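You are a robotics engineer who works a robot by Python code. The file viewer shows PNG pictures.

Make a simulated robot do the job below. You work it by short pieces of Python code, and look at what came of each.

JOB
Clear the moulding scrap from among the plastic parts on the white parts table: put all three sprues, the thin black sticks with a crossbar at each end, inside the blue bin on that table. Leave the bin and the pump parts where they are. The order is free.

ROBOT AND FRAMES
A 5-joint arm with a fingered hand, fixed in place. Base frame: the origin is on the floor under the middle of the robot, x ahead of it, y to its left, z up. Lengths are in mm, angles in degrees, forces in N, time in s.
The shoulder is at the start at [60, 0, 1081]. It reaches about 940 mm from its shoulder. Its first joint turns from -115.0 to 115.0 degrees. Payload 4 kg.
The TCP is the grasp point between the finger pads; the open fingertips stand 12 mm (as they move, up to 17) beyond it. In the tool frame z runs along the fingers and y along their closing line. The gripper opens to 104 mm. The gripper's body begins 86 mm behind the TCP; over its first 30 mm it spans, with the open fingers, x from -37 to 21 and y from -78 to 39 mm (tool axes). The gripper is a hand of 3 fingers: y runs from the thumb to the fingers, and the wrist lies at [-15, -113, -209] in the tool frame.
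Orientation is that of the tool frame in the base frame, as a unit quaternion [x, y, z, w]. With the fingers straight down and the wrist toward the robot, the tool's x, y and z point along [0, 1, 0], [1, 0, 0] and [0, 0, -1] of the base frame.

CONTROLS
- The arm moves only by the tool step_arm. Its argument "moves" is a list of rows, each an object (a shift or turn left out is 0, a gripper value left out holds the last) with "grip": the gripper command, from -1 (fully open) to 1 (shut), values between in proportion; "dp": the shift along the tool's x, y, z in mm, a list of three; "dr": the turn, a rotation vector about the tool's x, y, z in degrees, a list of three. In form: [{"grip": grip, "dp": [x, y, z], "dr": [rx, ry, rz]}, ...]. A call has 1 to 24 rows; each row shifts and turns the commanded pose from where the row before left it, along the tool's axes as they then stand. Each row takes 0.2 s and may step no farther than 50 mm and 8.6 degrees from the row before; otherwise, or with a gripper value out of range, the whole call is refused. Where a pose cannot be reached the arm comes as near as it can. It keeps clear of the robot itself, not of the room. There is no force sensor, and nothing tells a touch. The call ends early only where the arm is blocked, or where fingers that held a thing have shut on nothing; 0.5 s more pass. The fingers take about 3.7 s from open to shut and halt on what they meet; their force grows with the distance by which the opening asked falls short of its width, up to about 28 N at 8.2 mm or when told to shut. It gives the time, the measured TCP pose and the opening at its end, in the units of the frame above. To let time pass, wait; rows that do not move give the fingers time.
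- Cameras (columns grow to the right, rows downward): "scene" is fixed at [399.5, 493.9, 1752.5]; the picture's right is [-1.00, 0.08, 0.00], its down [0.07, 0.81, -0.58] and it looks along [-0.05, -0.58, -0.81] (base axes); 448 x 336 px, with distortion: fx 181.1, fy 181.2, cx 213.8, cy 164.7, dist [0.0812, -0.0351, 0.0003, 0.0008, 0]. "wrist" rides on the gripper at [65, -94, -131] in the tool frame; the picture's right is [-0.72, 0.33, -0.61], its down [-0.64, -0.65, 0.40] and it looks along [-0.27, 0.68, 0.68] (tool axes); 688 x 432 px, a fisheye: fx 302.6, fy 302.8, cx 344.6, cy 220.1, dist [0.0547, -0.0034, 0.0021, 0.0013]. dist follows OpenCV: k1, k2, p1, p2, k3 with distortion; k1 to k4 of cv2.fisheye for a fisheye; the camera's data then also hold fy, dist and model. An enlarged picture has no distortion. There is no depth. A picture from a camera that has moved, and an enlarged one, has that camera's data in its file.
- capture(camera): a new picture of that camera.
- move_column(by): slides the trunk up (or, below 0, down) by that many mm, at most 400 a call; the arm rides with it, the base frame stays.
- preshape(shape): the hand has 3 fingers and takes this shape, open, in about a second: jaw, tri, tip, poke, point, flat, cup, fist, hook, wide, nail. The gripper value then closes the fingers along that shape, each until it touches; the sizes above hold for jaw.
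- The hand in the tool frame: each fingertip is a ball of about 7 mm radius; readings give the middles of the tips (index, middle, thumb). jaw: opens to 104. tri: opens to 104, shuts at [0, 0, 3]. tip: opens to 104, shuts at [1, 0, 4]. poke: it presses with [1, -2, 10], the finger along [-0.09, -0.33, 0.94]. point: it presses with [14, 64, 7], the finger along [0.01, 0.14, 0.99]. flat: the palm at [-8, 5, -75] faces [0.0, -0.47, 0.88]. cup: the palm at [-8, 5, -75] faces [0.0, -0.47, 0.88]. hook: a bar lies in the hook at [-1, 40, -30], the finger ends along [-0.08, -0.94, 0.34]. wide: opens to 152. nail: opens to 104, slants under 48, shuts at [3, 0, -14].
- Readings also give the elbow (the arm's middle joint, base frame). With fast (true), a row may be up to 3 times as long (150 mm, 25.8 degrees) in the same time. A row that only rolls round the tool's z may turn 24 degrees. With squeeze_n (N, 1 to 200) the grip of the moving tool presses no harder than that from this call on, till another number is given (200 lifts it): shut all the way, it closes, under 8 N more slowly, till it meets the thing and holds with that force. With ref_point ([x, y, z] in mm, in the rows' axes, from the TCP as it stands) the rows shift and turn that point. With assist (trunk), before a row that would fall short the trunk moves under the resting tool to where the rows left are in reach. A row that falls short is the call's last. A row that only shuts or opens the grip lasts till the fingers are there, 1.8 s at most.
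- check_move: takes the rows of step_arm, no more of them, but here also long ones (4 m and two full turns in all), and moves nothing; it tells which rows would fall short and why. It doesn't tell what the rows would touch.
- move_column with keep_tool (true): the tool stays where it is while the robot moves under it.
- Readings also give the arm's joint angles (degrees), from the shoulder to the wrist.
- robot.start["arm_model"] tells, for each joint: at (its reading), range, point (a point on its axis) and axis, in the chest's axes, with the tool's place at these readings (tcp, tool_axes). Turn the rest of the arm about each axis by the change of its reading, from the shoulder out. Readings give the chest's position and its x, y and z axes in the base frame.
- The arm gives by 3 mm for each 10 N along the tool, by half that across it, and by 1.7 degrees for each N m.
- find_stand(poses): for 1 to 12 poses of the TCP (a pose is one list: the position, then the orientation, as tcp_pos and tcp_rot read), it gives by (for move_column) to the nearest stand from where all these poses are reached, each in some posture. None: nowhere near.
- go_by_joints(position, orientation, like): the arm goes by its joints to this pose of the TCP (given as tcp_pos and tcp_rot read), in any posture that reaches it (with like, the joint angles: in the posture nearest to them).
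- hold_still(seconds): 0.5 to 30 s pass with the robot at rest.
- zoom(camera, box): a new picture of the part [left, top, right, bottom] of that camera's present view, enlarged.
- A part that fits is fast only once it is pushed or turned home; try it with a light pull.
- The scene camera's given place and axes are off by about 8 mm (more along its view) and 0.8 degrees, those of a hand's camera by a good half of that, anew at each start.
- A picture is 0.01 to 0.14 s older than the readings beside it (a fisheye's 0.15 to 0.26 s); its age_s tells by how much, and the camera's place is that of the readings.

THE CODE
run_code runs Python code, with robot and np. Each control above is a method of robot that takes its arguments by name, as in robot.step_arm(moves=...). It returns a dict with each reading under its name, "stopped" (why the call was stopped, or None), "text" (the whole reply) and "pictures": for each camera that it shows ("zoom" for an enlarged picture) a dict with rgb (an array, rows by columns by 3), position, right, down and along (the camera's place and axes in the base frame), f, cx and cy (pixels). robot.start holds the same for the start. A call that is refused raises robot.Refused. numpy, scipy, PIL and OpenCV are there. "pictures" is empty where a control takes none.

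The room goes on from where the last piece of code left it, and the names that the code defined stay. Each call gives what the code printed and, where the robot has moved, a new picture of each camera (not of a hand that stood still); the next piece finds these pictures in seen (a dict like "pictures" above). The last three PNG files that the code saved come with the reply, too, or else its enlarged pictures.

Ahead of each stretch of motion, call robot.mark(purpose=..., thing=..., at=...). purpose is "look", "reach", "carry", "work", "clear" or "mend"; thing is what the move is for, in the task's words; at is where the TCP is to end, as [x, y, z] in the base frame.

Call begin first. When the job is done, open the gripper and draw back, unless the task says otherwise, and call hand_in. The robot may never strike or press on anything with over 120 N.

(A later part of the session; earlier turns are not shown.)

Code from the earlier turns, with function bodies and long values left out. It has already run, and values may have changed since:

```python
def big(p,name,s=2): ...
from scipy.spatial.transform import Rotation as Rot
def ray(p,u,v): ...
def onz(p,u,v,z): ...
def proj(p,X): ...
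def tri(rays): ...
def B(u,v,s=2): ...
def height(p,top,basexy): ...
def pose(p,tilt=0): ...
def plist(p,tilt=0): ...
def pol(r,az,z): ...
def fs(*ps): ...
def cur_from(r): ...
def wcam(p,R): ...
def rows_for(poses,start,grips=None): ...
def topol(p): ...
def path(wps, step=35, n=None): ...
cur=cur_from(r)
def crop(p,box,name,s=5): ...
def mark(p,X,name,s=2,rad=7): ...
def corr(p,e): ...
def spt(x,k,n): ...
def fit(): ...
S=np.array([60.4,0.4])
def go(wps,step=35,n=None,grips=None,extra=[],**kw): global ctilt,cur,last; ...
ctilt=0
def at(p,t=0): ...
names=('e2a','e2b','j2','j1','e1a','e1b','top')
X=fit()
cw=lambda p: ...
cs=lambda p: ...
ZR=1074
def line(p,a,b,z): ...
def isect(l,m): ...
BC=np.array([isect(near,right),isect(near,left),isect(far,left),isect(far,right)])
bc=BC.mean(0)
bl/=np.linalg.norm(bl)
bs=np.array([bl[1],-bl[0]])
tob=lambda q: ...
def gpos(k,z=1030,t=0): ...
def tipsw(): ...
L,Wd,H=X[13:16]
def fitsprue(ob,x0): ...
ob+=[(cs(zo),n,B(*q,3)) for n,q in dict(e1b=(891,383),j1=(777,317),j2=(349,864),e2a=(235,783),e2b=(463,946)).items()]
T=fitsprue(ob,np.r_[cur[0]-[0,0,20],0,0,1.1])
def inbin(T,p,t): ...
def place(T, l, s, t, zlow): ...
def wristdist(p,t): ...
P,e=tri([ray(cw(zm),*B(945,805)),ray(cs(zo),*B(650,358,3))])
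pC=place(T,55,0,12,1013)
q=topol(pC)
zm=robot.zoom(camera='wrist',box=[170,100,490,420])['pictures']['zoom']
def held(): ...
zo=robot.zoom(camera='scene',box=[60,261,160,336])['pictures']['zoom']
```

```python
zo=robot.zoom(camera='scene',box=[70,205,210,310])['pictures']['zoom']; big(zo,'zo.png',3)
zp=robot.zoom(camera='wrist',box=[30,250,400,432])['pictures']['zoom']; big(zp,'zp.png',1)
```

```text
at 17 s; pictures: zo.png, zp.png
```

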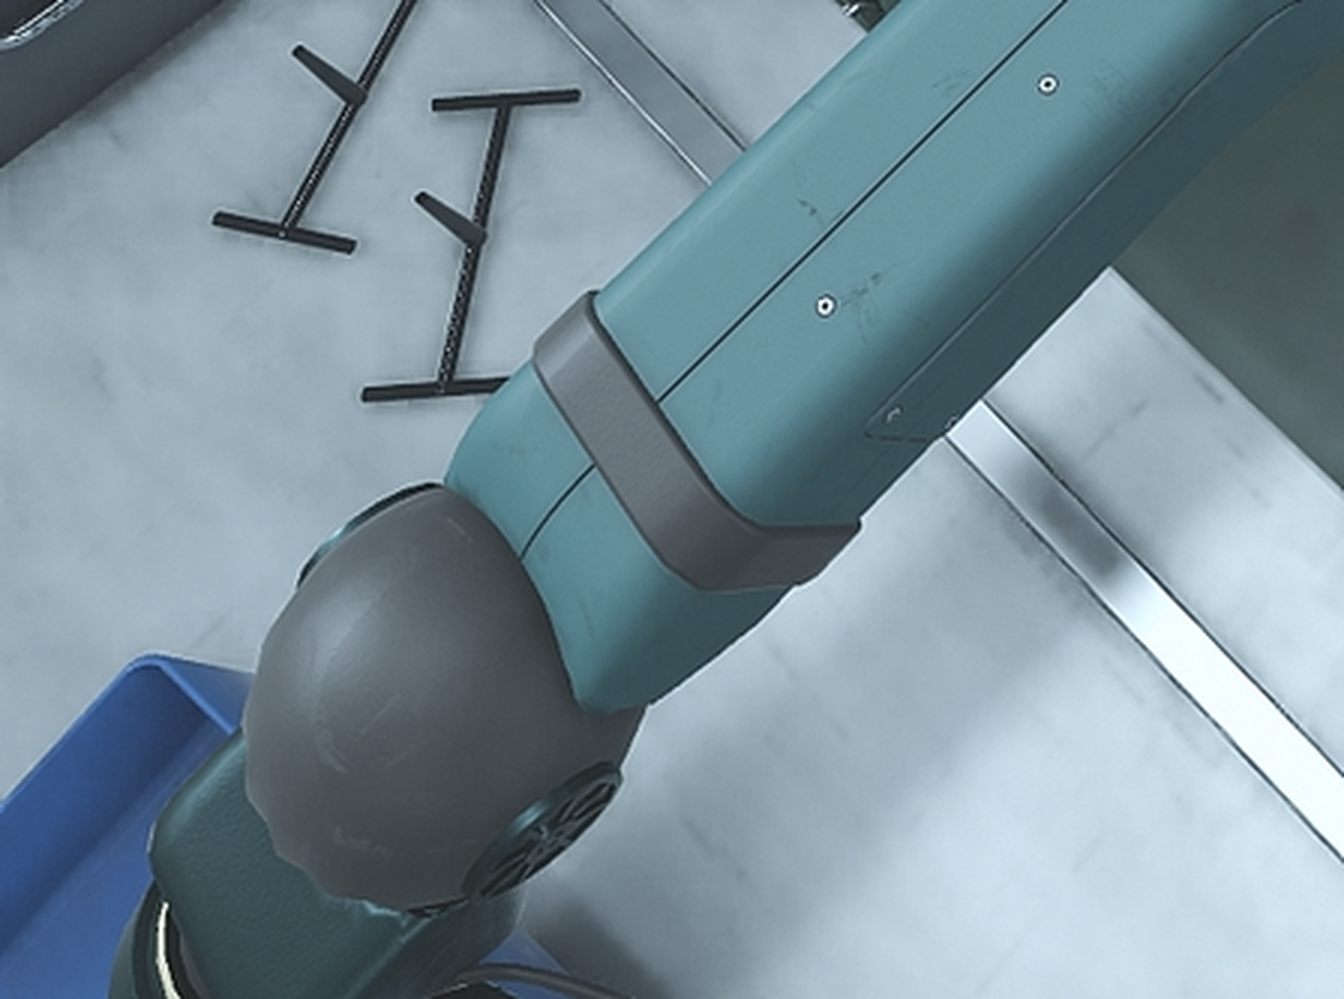

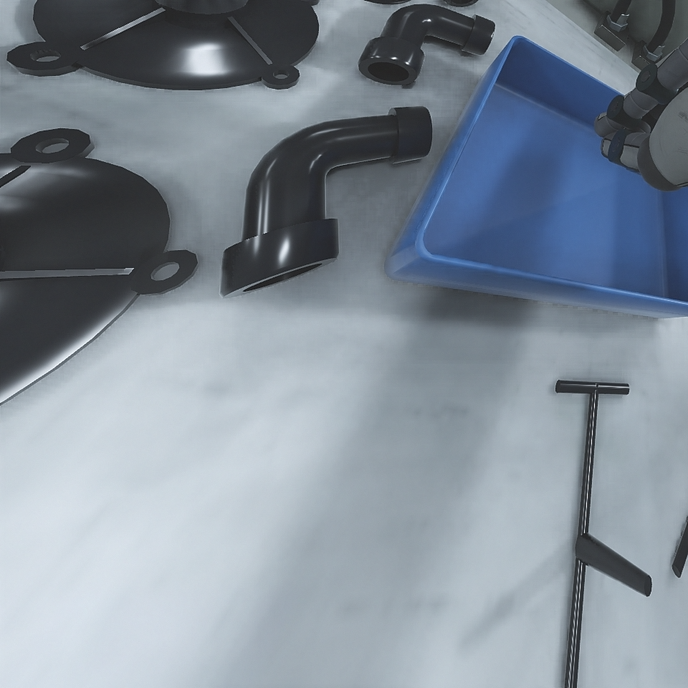

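```python
p=cw(zp); zc_=X[12]
P={n:onz(p,*q,zc_) for n,q in dict(e2b=(557,387),e2a=(629,389),j2=(595,388),base=(583,547),r=(572,686)).items()}
print(P); d=P['j2']-P['r']; print(np.degrees(np.arctan2(d[1],d[0])), onz(p,649,586,zc_+H))
```

```text
{'e2b': array([ 668.236,  422.716, 1007.782]), 'e2a': array([ 717.04 ,  384.339, 1007.782]), 'j2': array([ 692.376,  403.766, 1007.782]), 'base': array([ 656.931,  358.263, 1007.782]), 'r': array([ 636.014,  331.889, 1007.782])}
51.89840023408555 [ 657.     358.845 1058.968]
at 17 s; pictures: none, as the robot has not moved
```

```python
X[22:25]=[657.0,358.6,51.9]
g=gpos('C',1025); print(g)
robot.mark(purpose='mend',thing='sprue that slipped',at=[float(v) for v in g])
q=topol(g)
go([[750,35.5,1128,5],[q[0],q[1],1098,0]],32,grips=lambda n:[0.98]*n,squeeze_n=4)
zm=robot.zoom(camera='wrist',box=[190,180,430,420])['pictures']['zoom']
mark(cw(zm),np.array([spt(X,'C',n) for n in names]),'zm.png',rad=2.5)
print(dict(zip(names,((proj(cw(zm),[spt(X,'C',n) for n in names])+.5)*2).round().tolist())))
zfree=robot.zoom(camera='wrist',box=[290,240,400,340])['pictures']['zoom']; mark(cw(zfree),tipsw(),'zn.png')
```

```text
[ 655.04   360.013 1025.   ]
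rows 8 stopped None tcp [ 652.5  360.7 1094.5] err [-2.54   0.687 -3.5  ] rot err [-0.553  0.187  0.201] w 0.0 [[6.5, 0.2, 2.9], [-11.1, 3.1, 3.1], [-2.6, -7.1, 2.1]] [-30.0, 42.5, 0.0, 79.0, 0.0, 21.1, 0.4] [0.5, 0.8, 1230.9]
{'e2a': [755.0, 400.0], 'e2b': [460.0, 309.0], 'j2': [616.0, 357.0], 'j1': [513.0, 1093.0], 'e1a': [698.0, 1096.0], 'e1b': [297.0, 1089.0], 'top': [737.0, 609.0]}
at 19 s; pictures: scene, wrist, zm.png, zn.png
```

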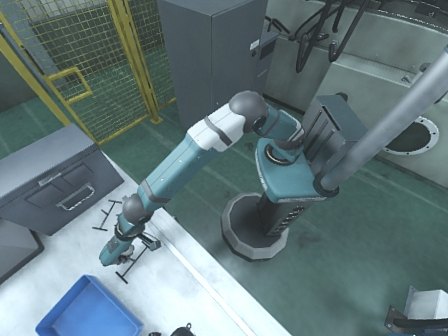

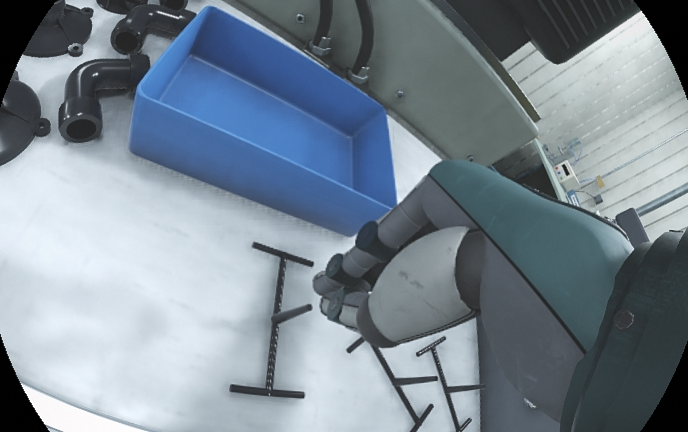

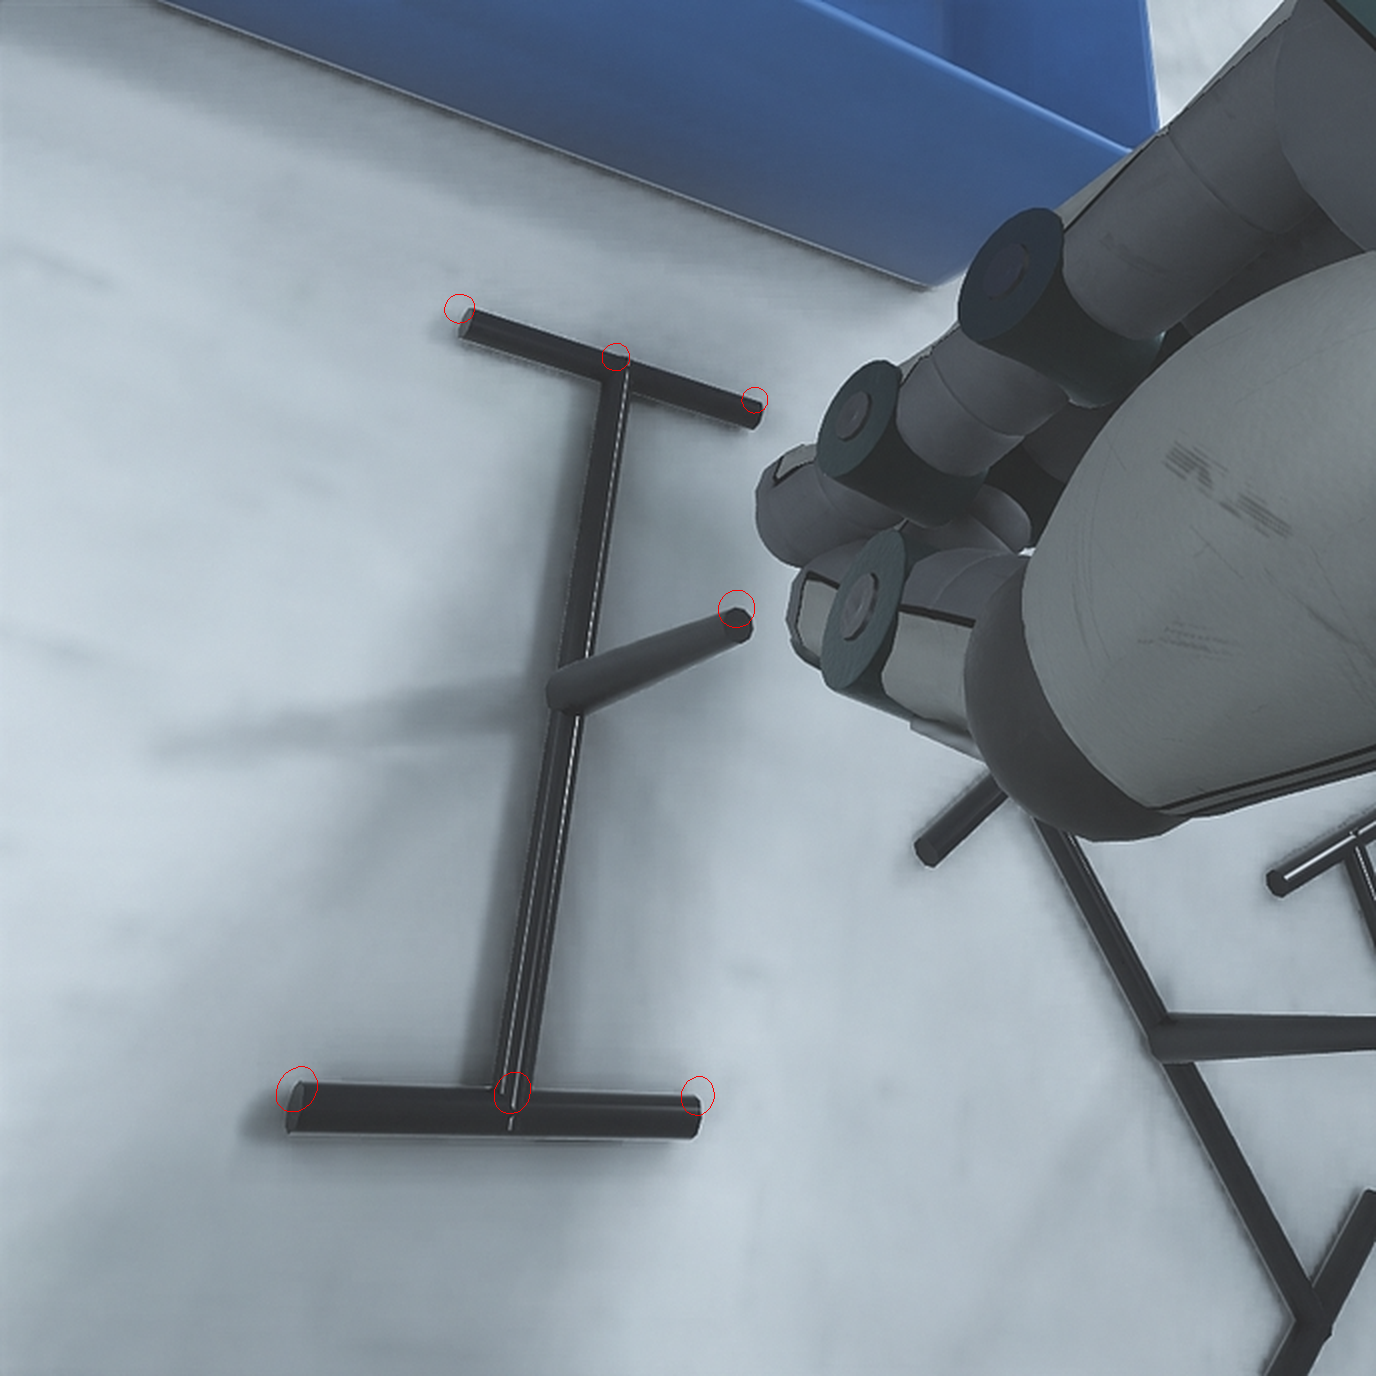

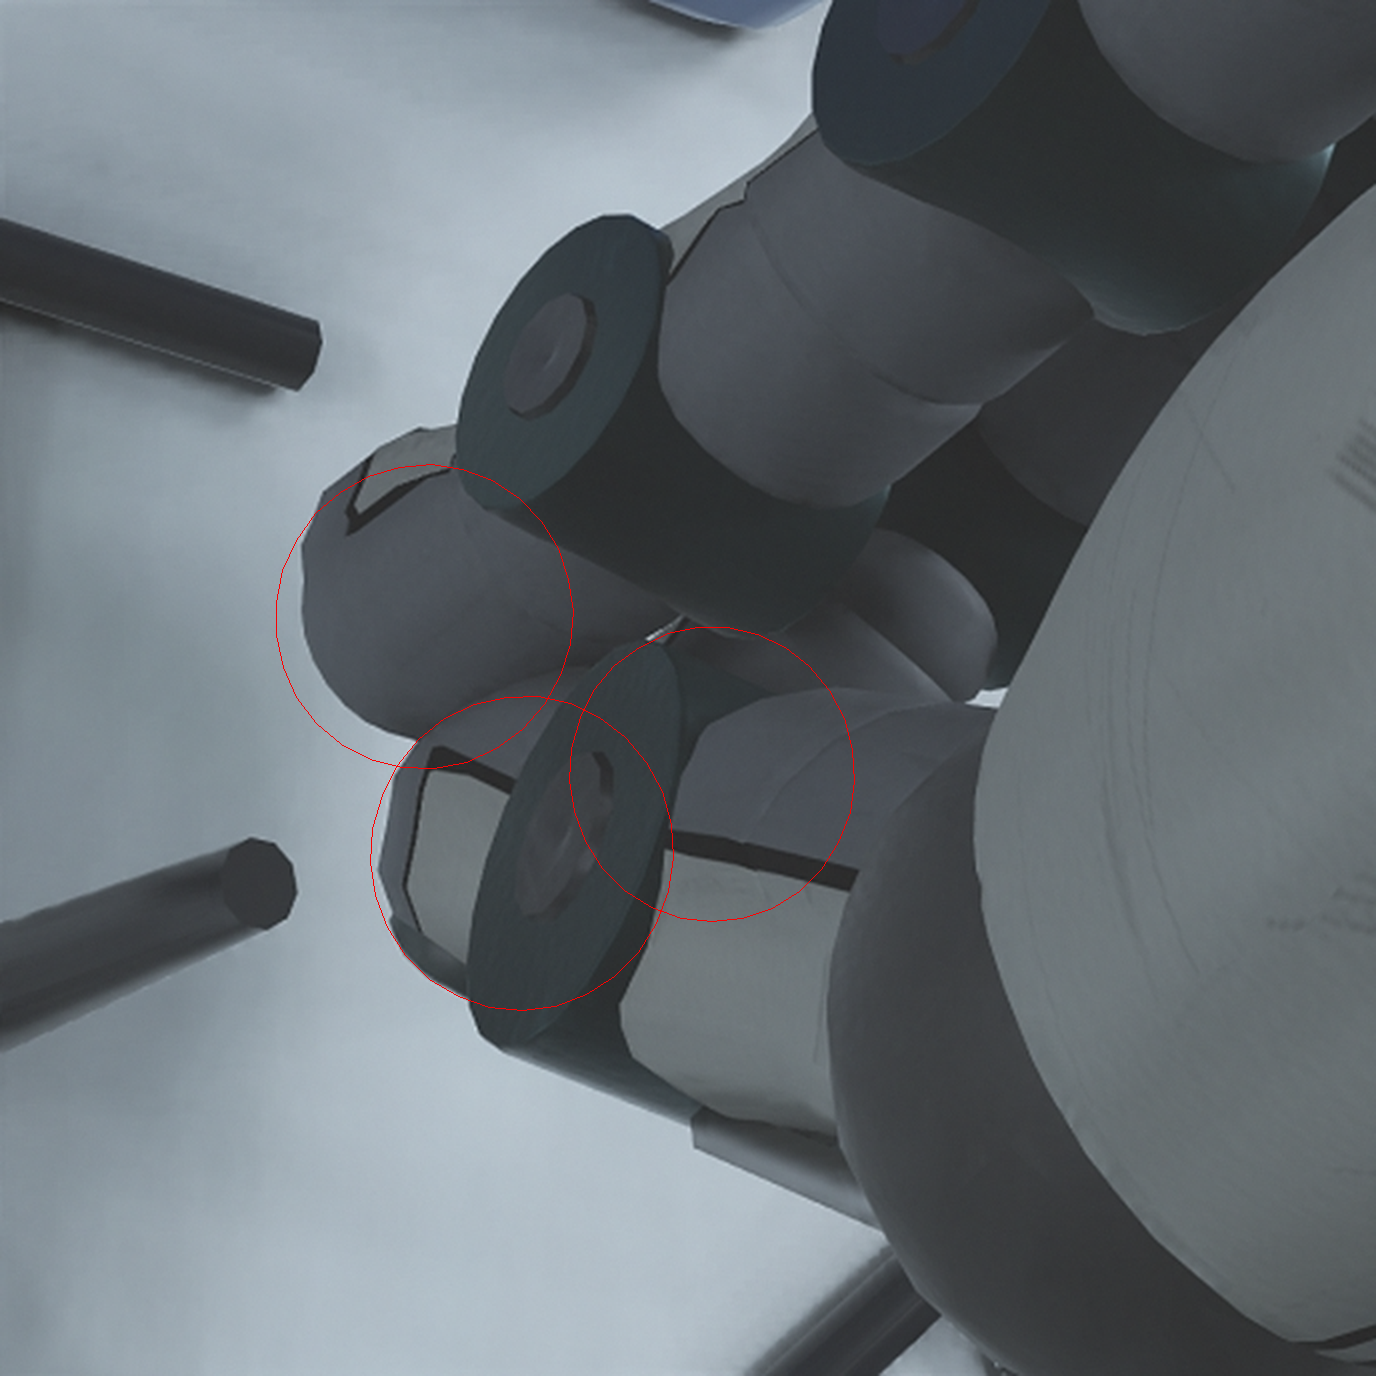

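```python
ob=[(cw(zm),n,B(*q)) for n,q in dict(e2b=(466,323),e2a=(760,415),j2=(618,371),j1=(513,1113),e1b=(295,1108),e1a=(698,1117),top=(738,625)).items()]
T=fitsprue(ob,np.r_[657,358,1008,0,0,0.9]); Tnow=T
zq=robot.zoom(camera='wrist',box=[220,200,440,420])['pictures']['zoom']
ob=[(cw(zq),n,B(*q)) for n,q in dict(e2a=(610,59),e2b=(199,188),j2=(427,118),j1=(875,1008),e1a=(1019,849),e1b=(691,1213),top=(942,430)).items()]
T1=fitsprue(ob,np.r_[cur[0]-[0,0,20],0,0,1.57])
zo=robot.zoom(camera='scene',box=[95,230,170,290])['pictures']['zoom']; mark(cs(zo),np.vstack([[spt(X,'C',n) for n in names],tipsw()]),'zo.png',s=3,rad=2.5)
```

```text
rms 0.4405268870363671 pos [ 656.241  356.113 1007.673] ypr [51.3    0.286 -0.341]
{'j1': [-27.2, -53.1, 85.9], 'j2': [14.9, 53.4, 87.7], 'e1a': [-55.1, -42.1, 85.8], 'e1b': [0.8, -64.2, 86.1], 'e2a': [-13.0, 64.4, 87.5], 'e2b': [42.9, 42.4, 87.8], 'top': [-5.6, 0.8, 35.6], 'base': [-6.1, 0.1, 86.8]}
rms 0.7346987980396507 pos [ 654.388  358.429 1072.768] ypr [89.423 -0.342 -0.043]
{'j1': [-52.4, -28.6, 21.6], 'j2': [46.5, 29.2, 21.8], 'e1a': [-67.6, -2.7, 21.8], 'e1b': [-37.3, -54.6, 21.4], 'e2a': [31.3, 55.2, 22.0], 'e2b': [61.6, 3.3, 21.6], 'top': [-3.1, 0.6, -29.5], 'base': [-3.0, 0.3, 21.7]}
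at 19 s; pictures: zo.png
```

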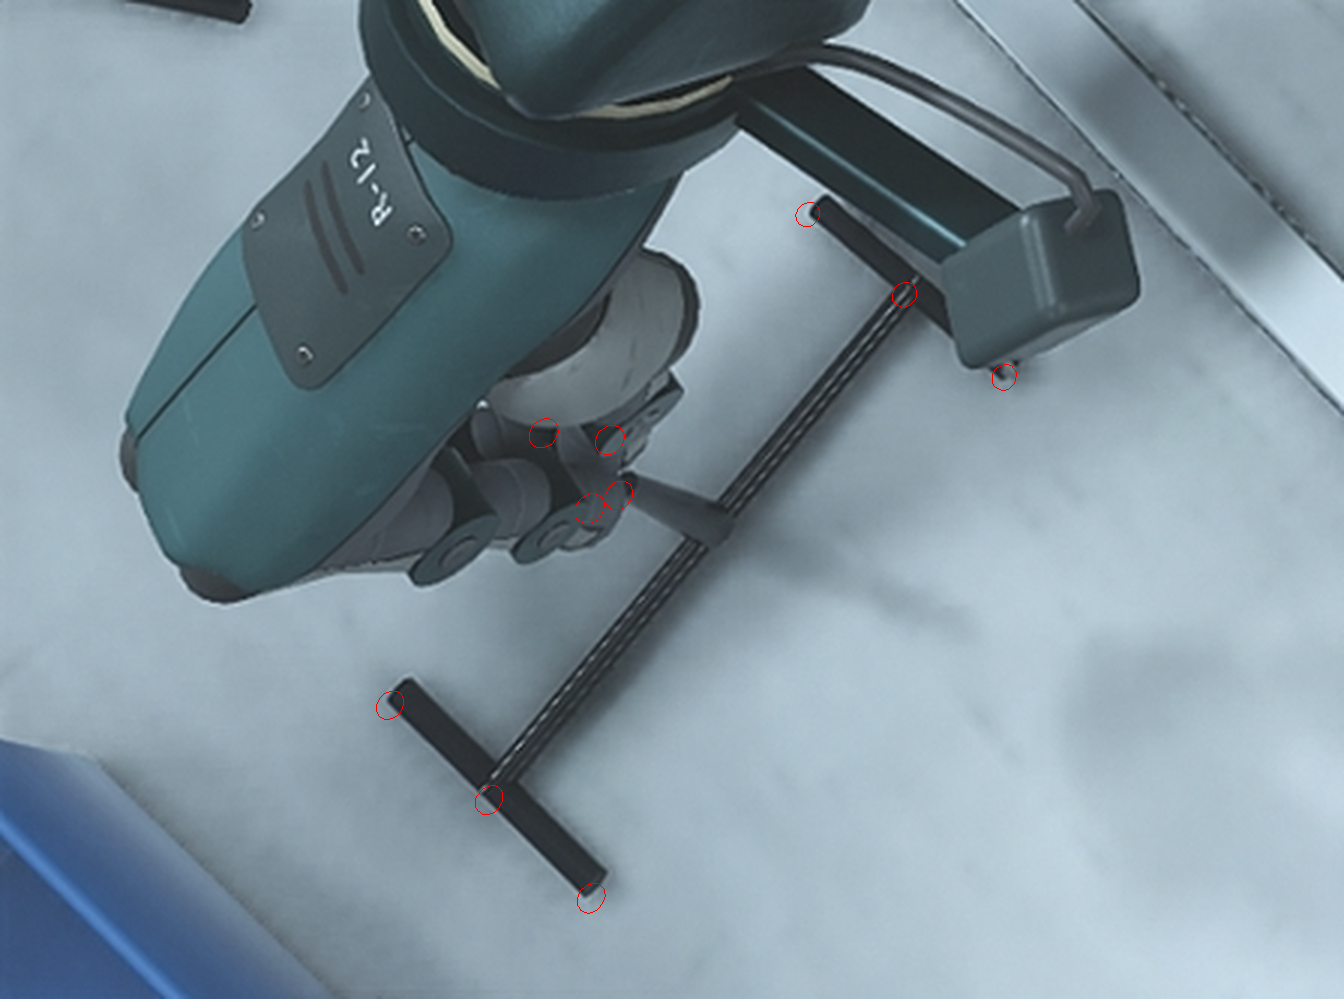

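```python
X[22:25]=[656.2,356.1,51.3]
g=gpos('C',1025.5); print(g)
def goline(target,tilt,fr,grips=None,extra=[],**kw):
    global cur,last,ctilt
    fr=np.cumsum(fr)/np.sum(fr)
    ps=[pose(cur[0]+f*(np.array(target)-cur[0]),ctilt+f*(tilt-ctilt)) for f in fr]
    last=robot.step_arm(moves=rows_for(ps,cur,grips)+extra,**kw); cur=cur_from(last); ctilt=tilt
    print('stopped',last['stopped'],'t',last['clock'],'tcp',cur[0],'err',cur[0]-ps[-1][0],'rot err',Rot.from_matrix(ps[-1][1].T@cur[1]).as_rotvec(degrees=True),'w',last['grip_width'],last['fingertips'])
goline(g,0,[2,4,7,11,15,15,10,5],[0.5]*8,extra=[{'grip':0.975},{}],squeeze_n=4)
zm=robot.zoom(camera='wrist',box=[200,170,440,410])['pictures']['zoom']
mark(cw(zm),np.array([spt(X,'C',n) for n in names]),'zm.png',rad=2.5)
print(dict(zip(names,((proj(cw(zm),[spt(X,'C',n) for n in names])+.5)*2).round().tolist())))
zn=robot.zoom(camera='wrist',box=[290,240,400,340])['pictures']['zoom']; mark(cw(zn),tipsw(),'zn.png')
```

```text
[ 654.243  357.518 1025.5  ]
stopped None t 22.6 tcp [ 655.9  355.5 1026.7] err [ 1.657 -2.018  1.2  ] rot err [ 0.397 -0.23  -0.201] w 0.0 [[6.4, 6.3, 4.4], [-10.7, 3.2, 3.8], [-0.8, -8.8, 2.5]]
{'e2a': [902.0, 312.0], 'e2b': [560.0, 166.0], 'j2': [743.0, 244.0], 'j1': [660.0, 1169.0], 'e1a': [884.0, 1177.0], 'e1b': [386.0, 1158.0], 'top': [984.0, 518.0]}
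at 23 s; pictures: scene, wrist, zm.png, zn.png
```

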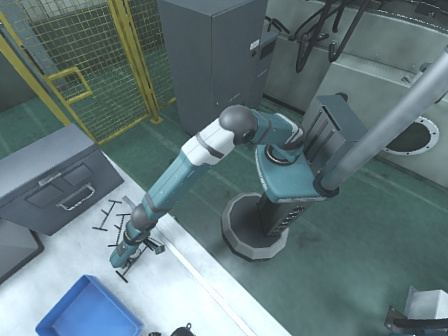

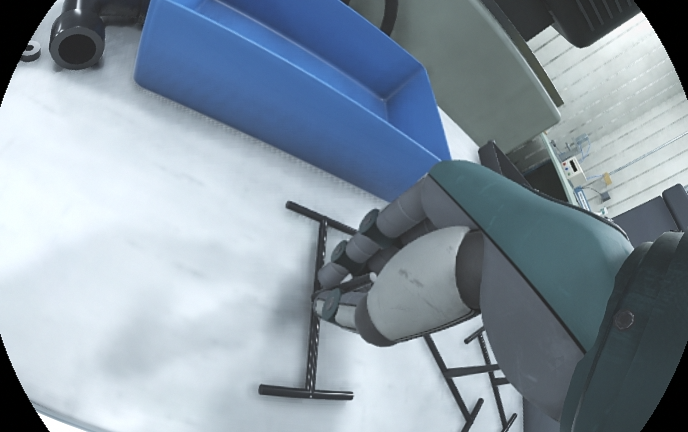

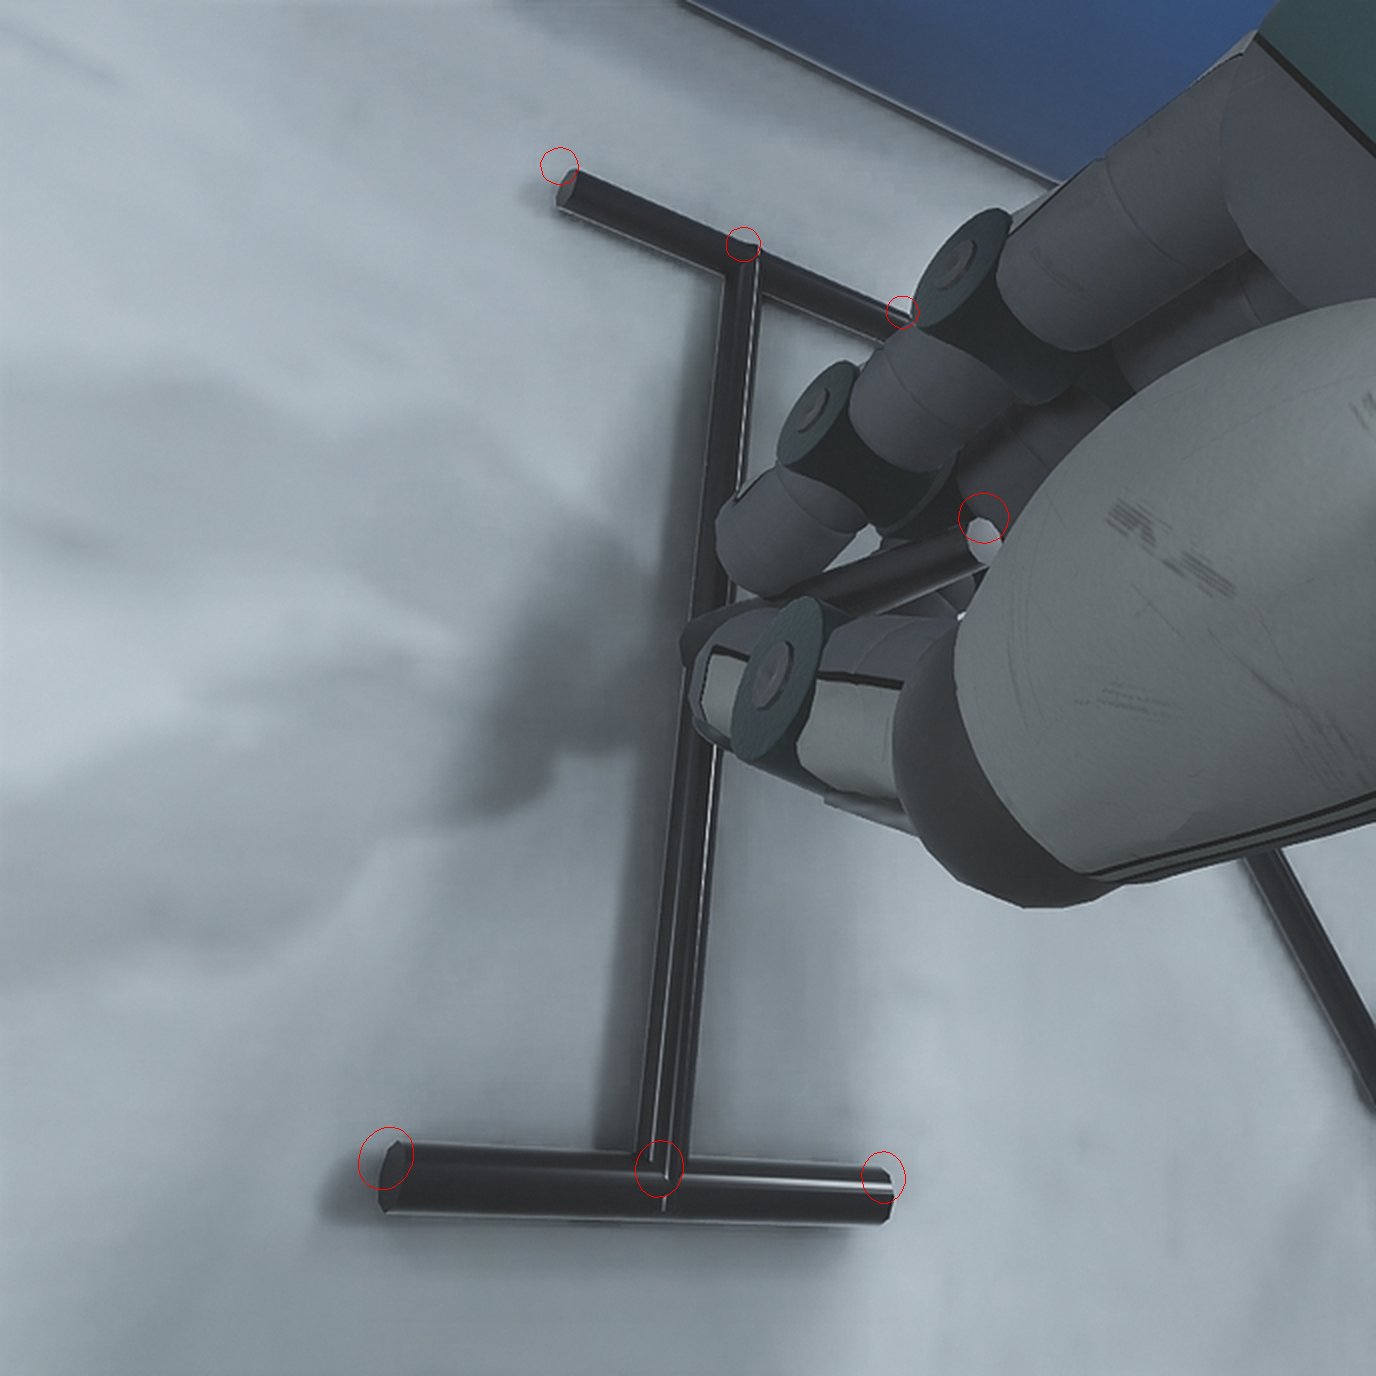

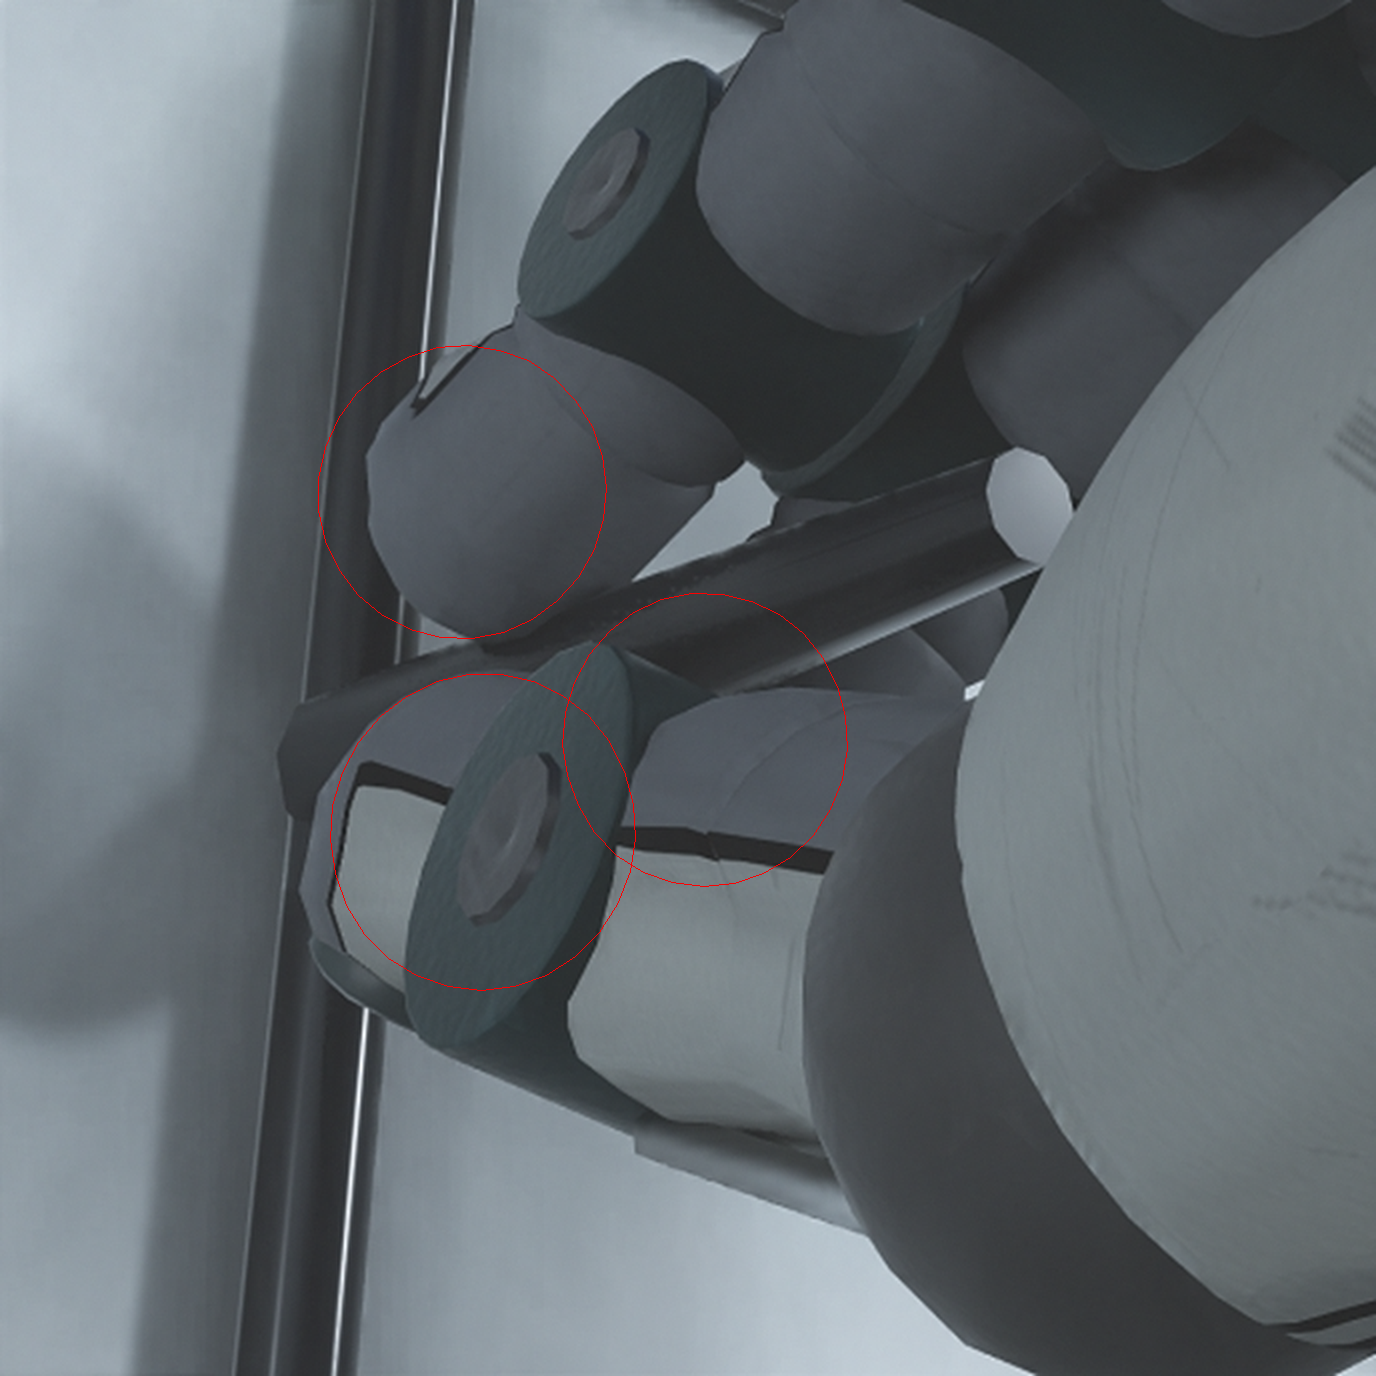

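```python
ob=[(cw(zm),n,B(*q)) for n,q in dict(e2b=(567,188),j2=(744,267),j1=(663,1186),e1b=(392,1177),e1a=(889,1196),top=(985,541)).items()]
T=fitsprue(ob,np.r_[657,358,1008,0,0,0.9]); Ta=T
zm0=zm
zm=robot.zoom(camera='wrist',box=[200,170,440,410])['pictures']['zoom']
mark(cw(zm),held(),'zm.png',rad=2.5)
```

```text
rms 0.7266074165367047 pos [ 656.733  353.485 1005.892] ypr [50.955  0.365 -0.175]
{'j1': [-22.6, -53.6, 20.9], 'j2': [18.4, 53.4, 20.7], 'e1a': [-50.6, -42.9, 20.9], 'e1b': [5.5, -64.4, 21.0], 'e2a': [-9.6, 64.1, 20.7], 'e2b': [46.5, 42.6, 20.8], 'top': [-2.0, -0.2, -30.4], 'base': [-2.1, -0.1, 20.8]}
at 23 s; pictures: zm.png
```

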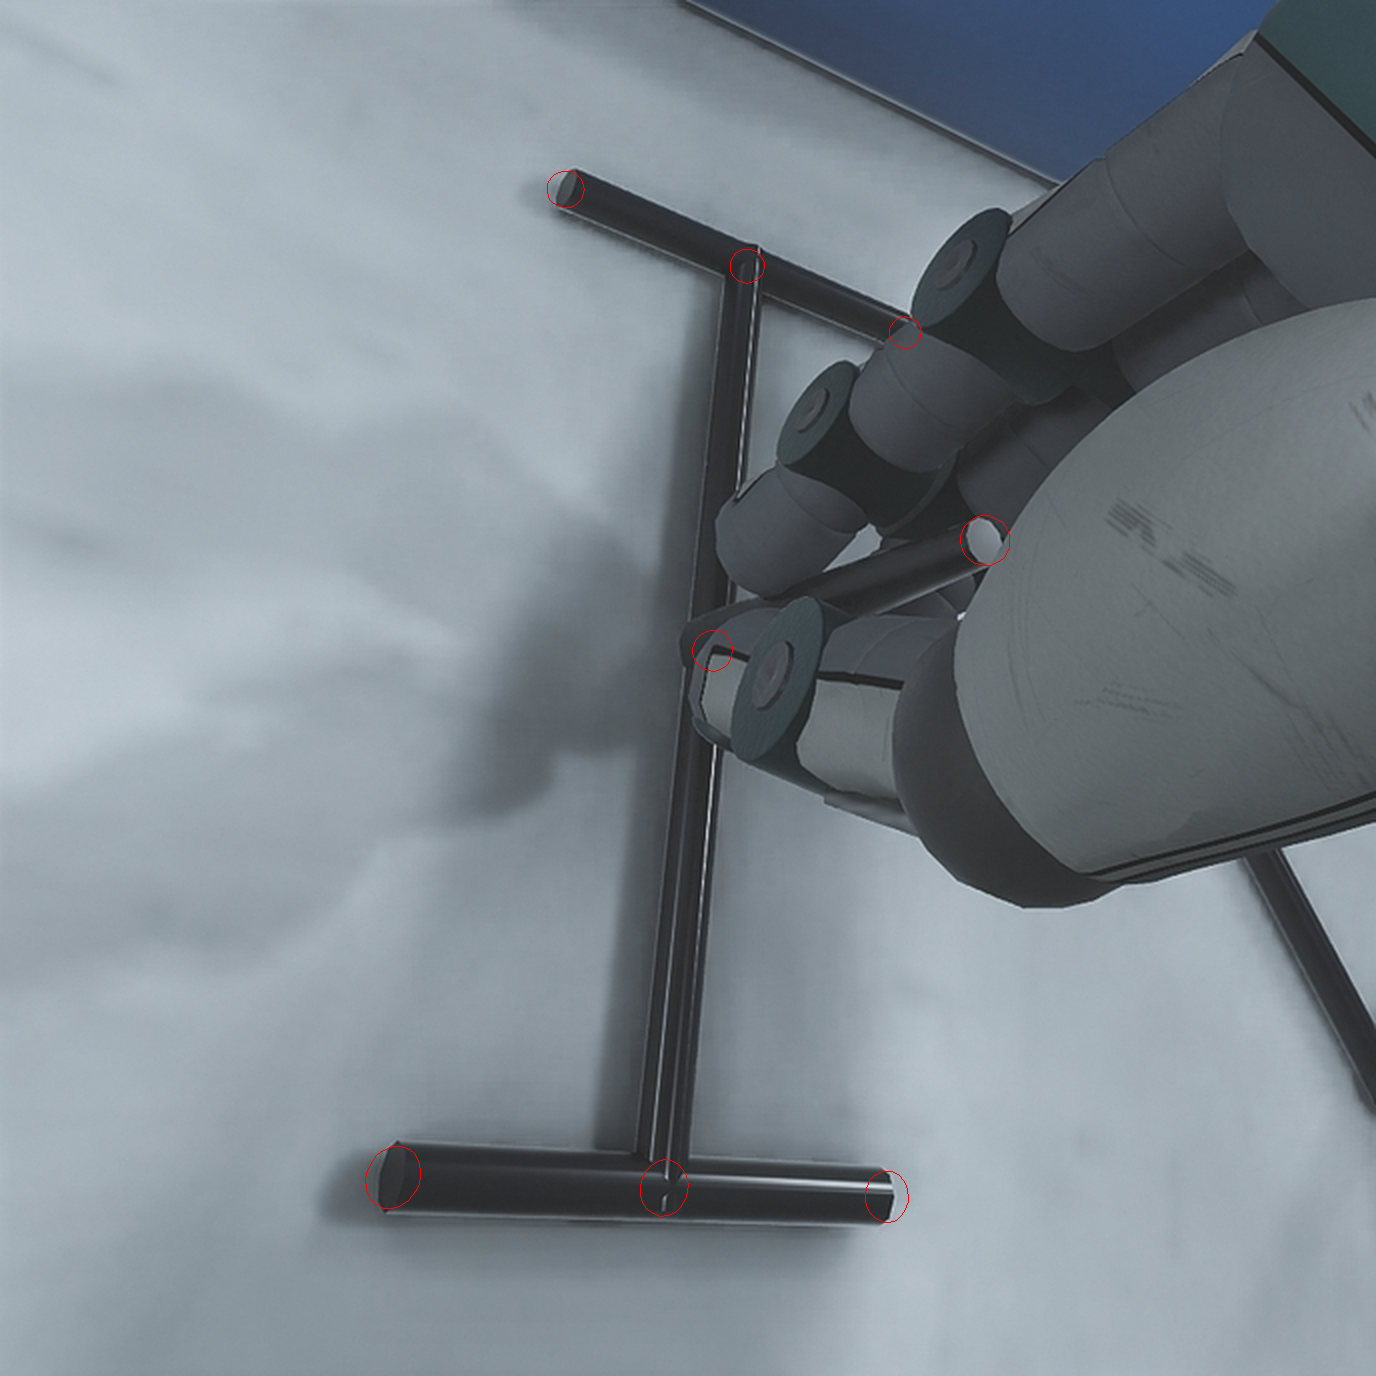

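```python
robot.mark(purpose='carry',thing='sprue that slipped',at=[685,548,1050])
goline(cur[0]+[0,0,25],0,[2,4,5,6,5,3])
zm=robot.zoom(camera='wrist',box=[200,170,440,410])['pictures']['zoom']
mark(cw(zm),held(),'zm.png',rad=2.5)
```

```text
stopped None t 24.2 tcp [ 655.1  357.1 1053.7] err [-0.8  1.6  2. ] rot err [0.157 0.041 0.098] w 0.0 [[6.4, 6.3, 4.4], [-11.2, 1.6, 2.7], [-0.8, -8.8, 2.5]]
at 24 s; pictures: scene, wrist, zm.png
```

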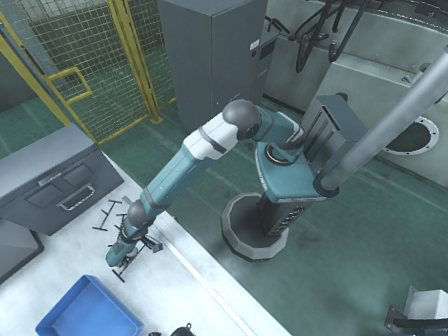

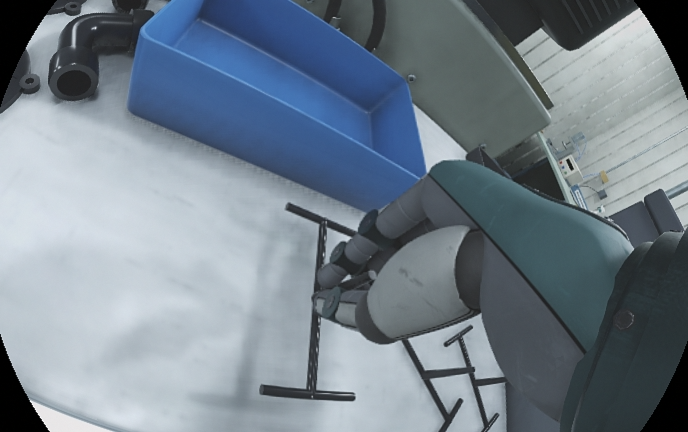

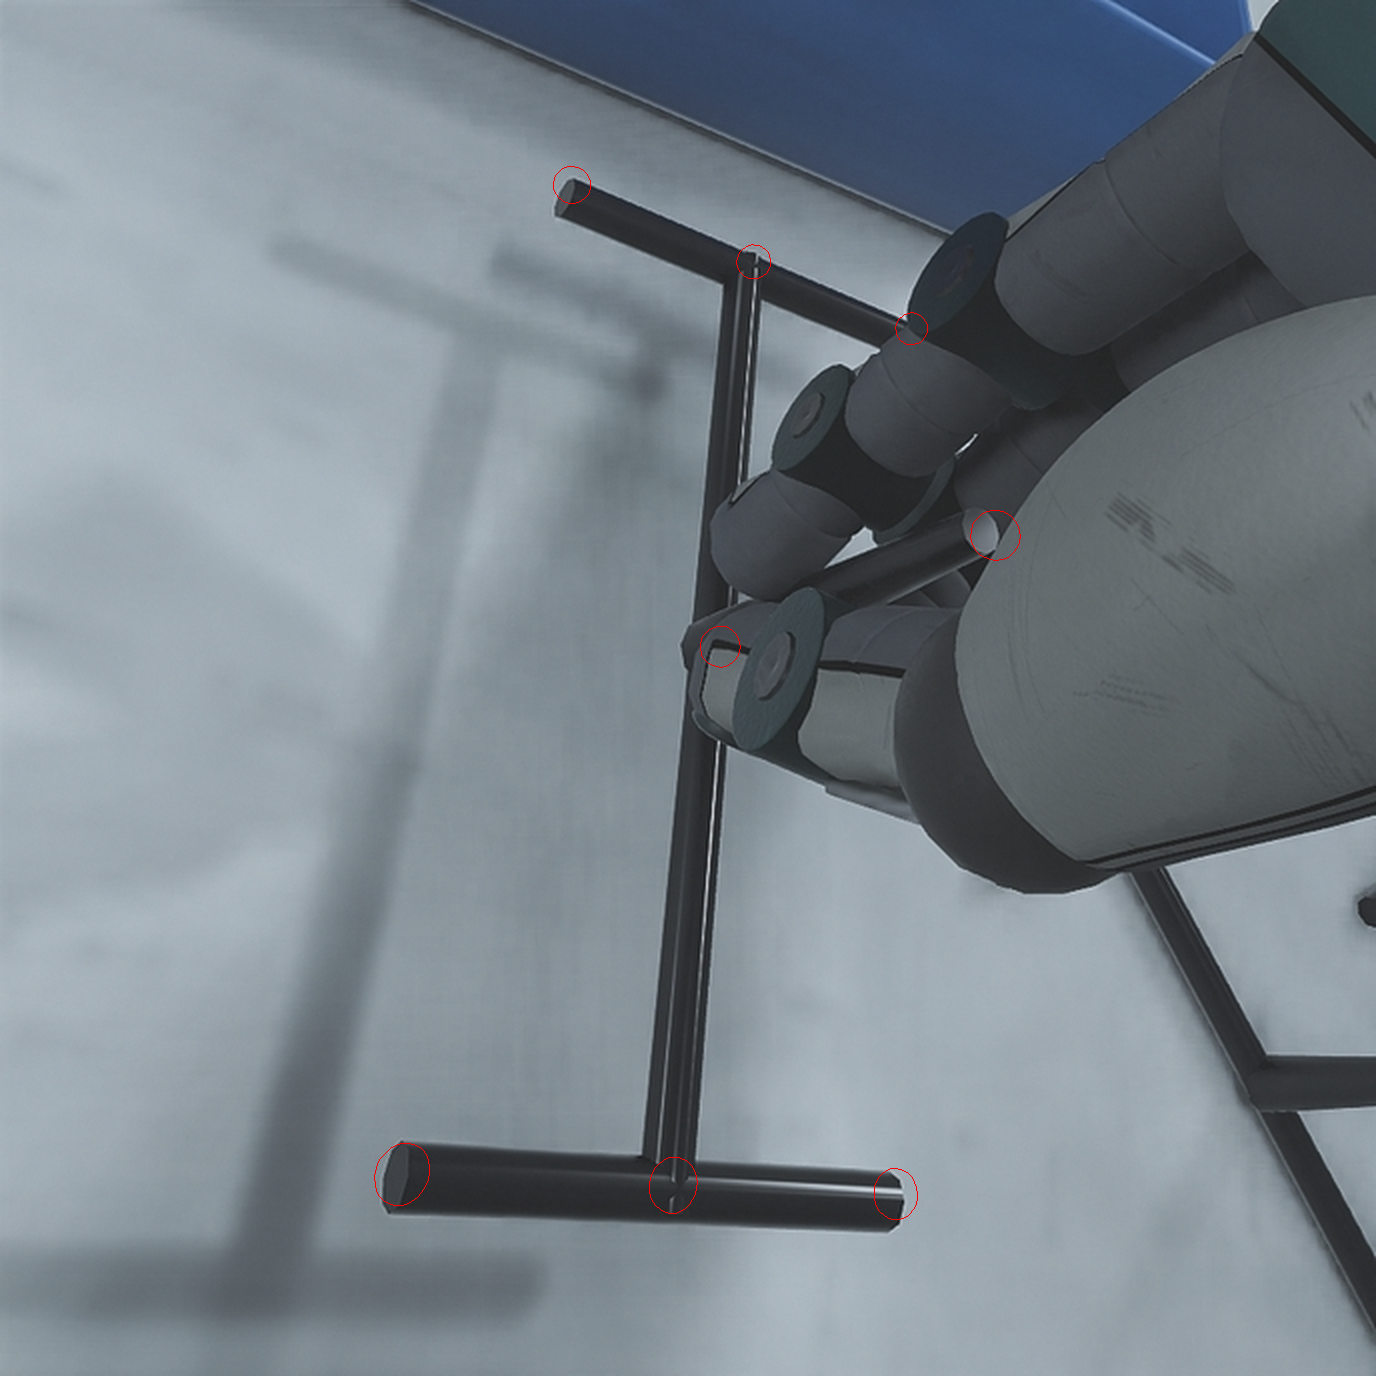

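```python
pC=place(T,60,0,12,1014); q=topol(pC); print(pC,q,wristdist(pC,12),wristdist(pC+[0,0,70],12))
robot.mark(purpose='carry',thing='sprue that slipped',at=[float(v) for v in pC])
go([[700,31.8,1108,2],[752,35.8,1135,6],[q[0],q[1],1120,12]],24)
zm=robot.zoom(camera='wrist',box=[150,150,440,432])['pictures']['zoom']
mark(cw(zm),np.vstack([held(),np.c_[BC,[ZR]*4]]),'zm.png',rad=2.5)
```

```text
[ 680.702  555.531 1047.888] [ 832.433   41.827 1047.888] 678.3207635927806 681.7101822587016
rows 12 stopped None tcp [ 680.9  554.3 1120.6] err [ 0.198 -1.231  0.6  ] rot err [-0.079  0.069  0.285] w 0.0 [[6.4, 6.3, 4.4], [-11.2, 1.6, 2.7], [-0.8, -8.8, 2.5]] [-40.6, 65.1, 0.0, 37.3, 0.0, 28.5, 0.1] [0.4, 0.9, 1230.9]
at 27 s; pictures: scene, wrist, zm.png
```

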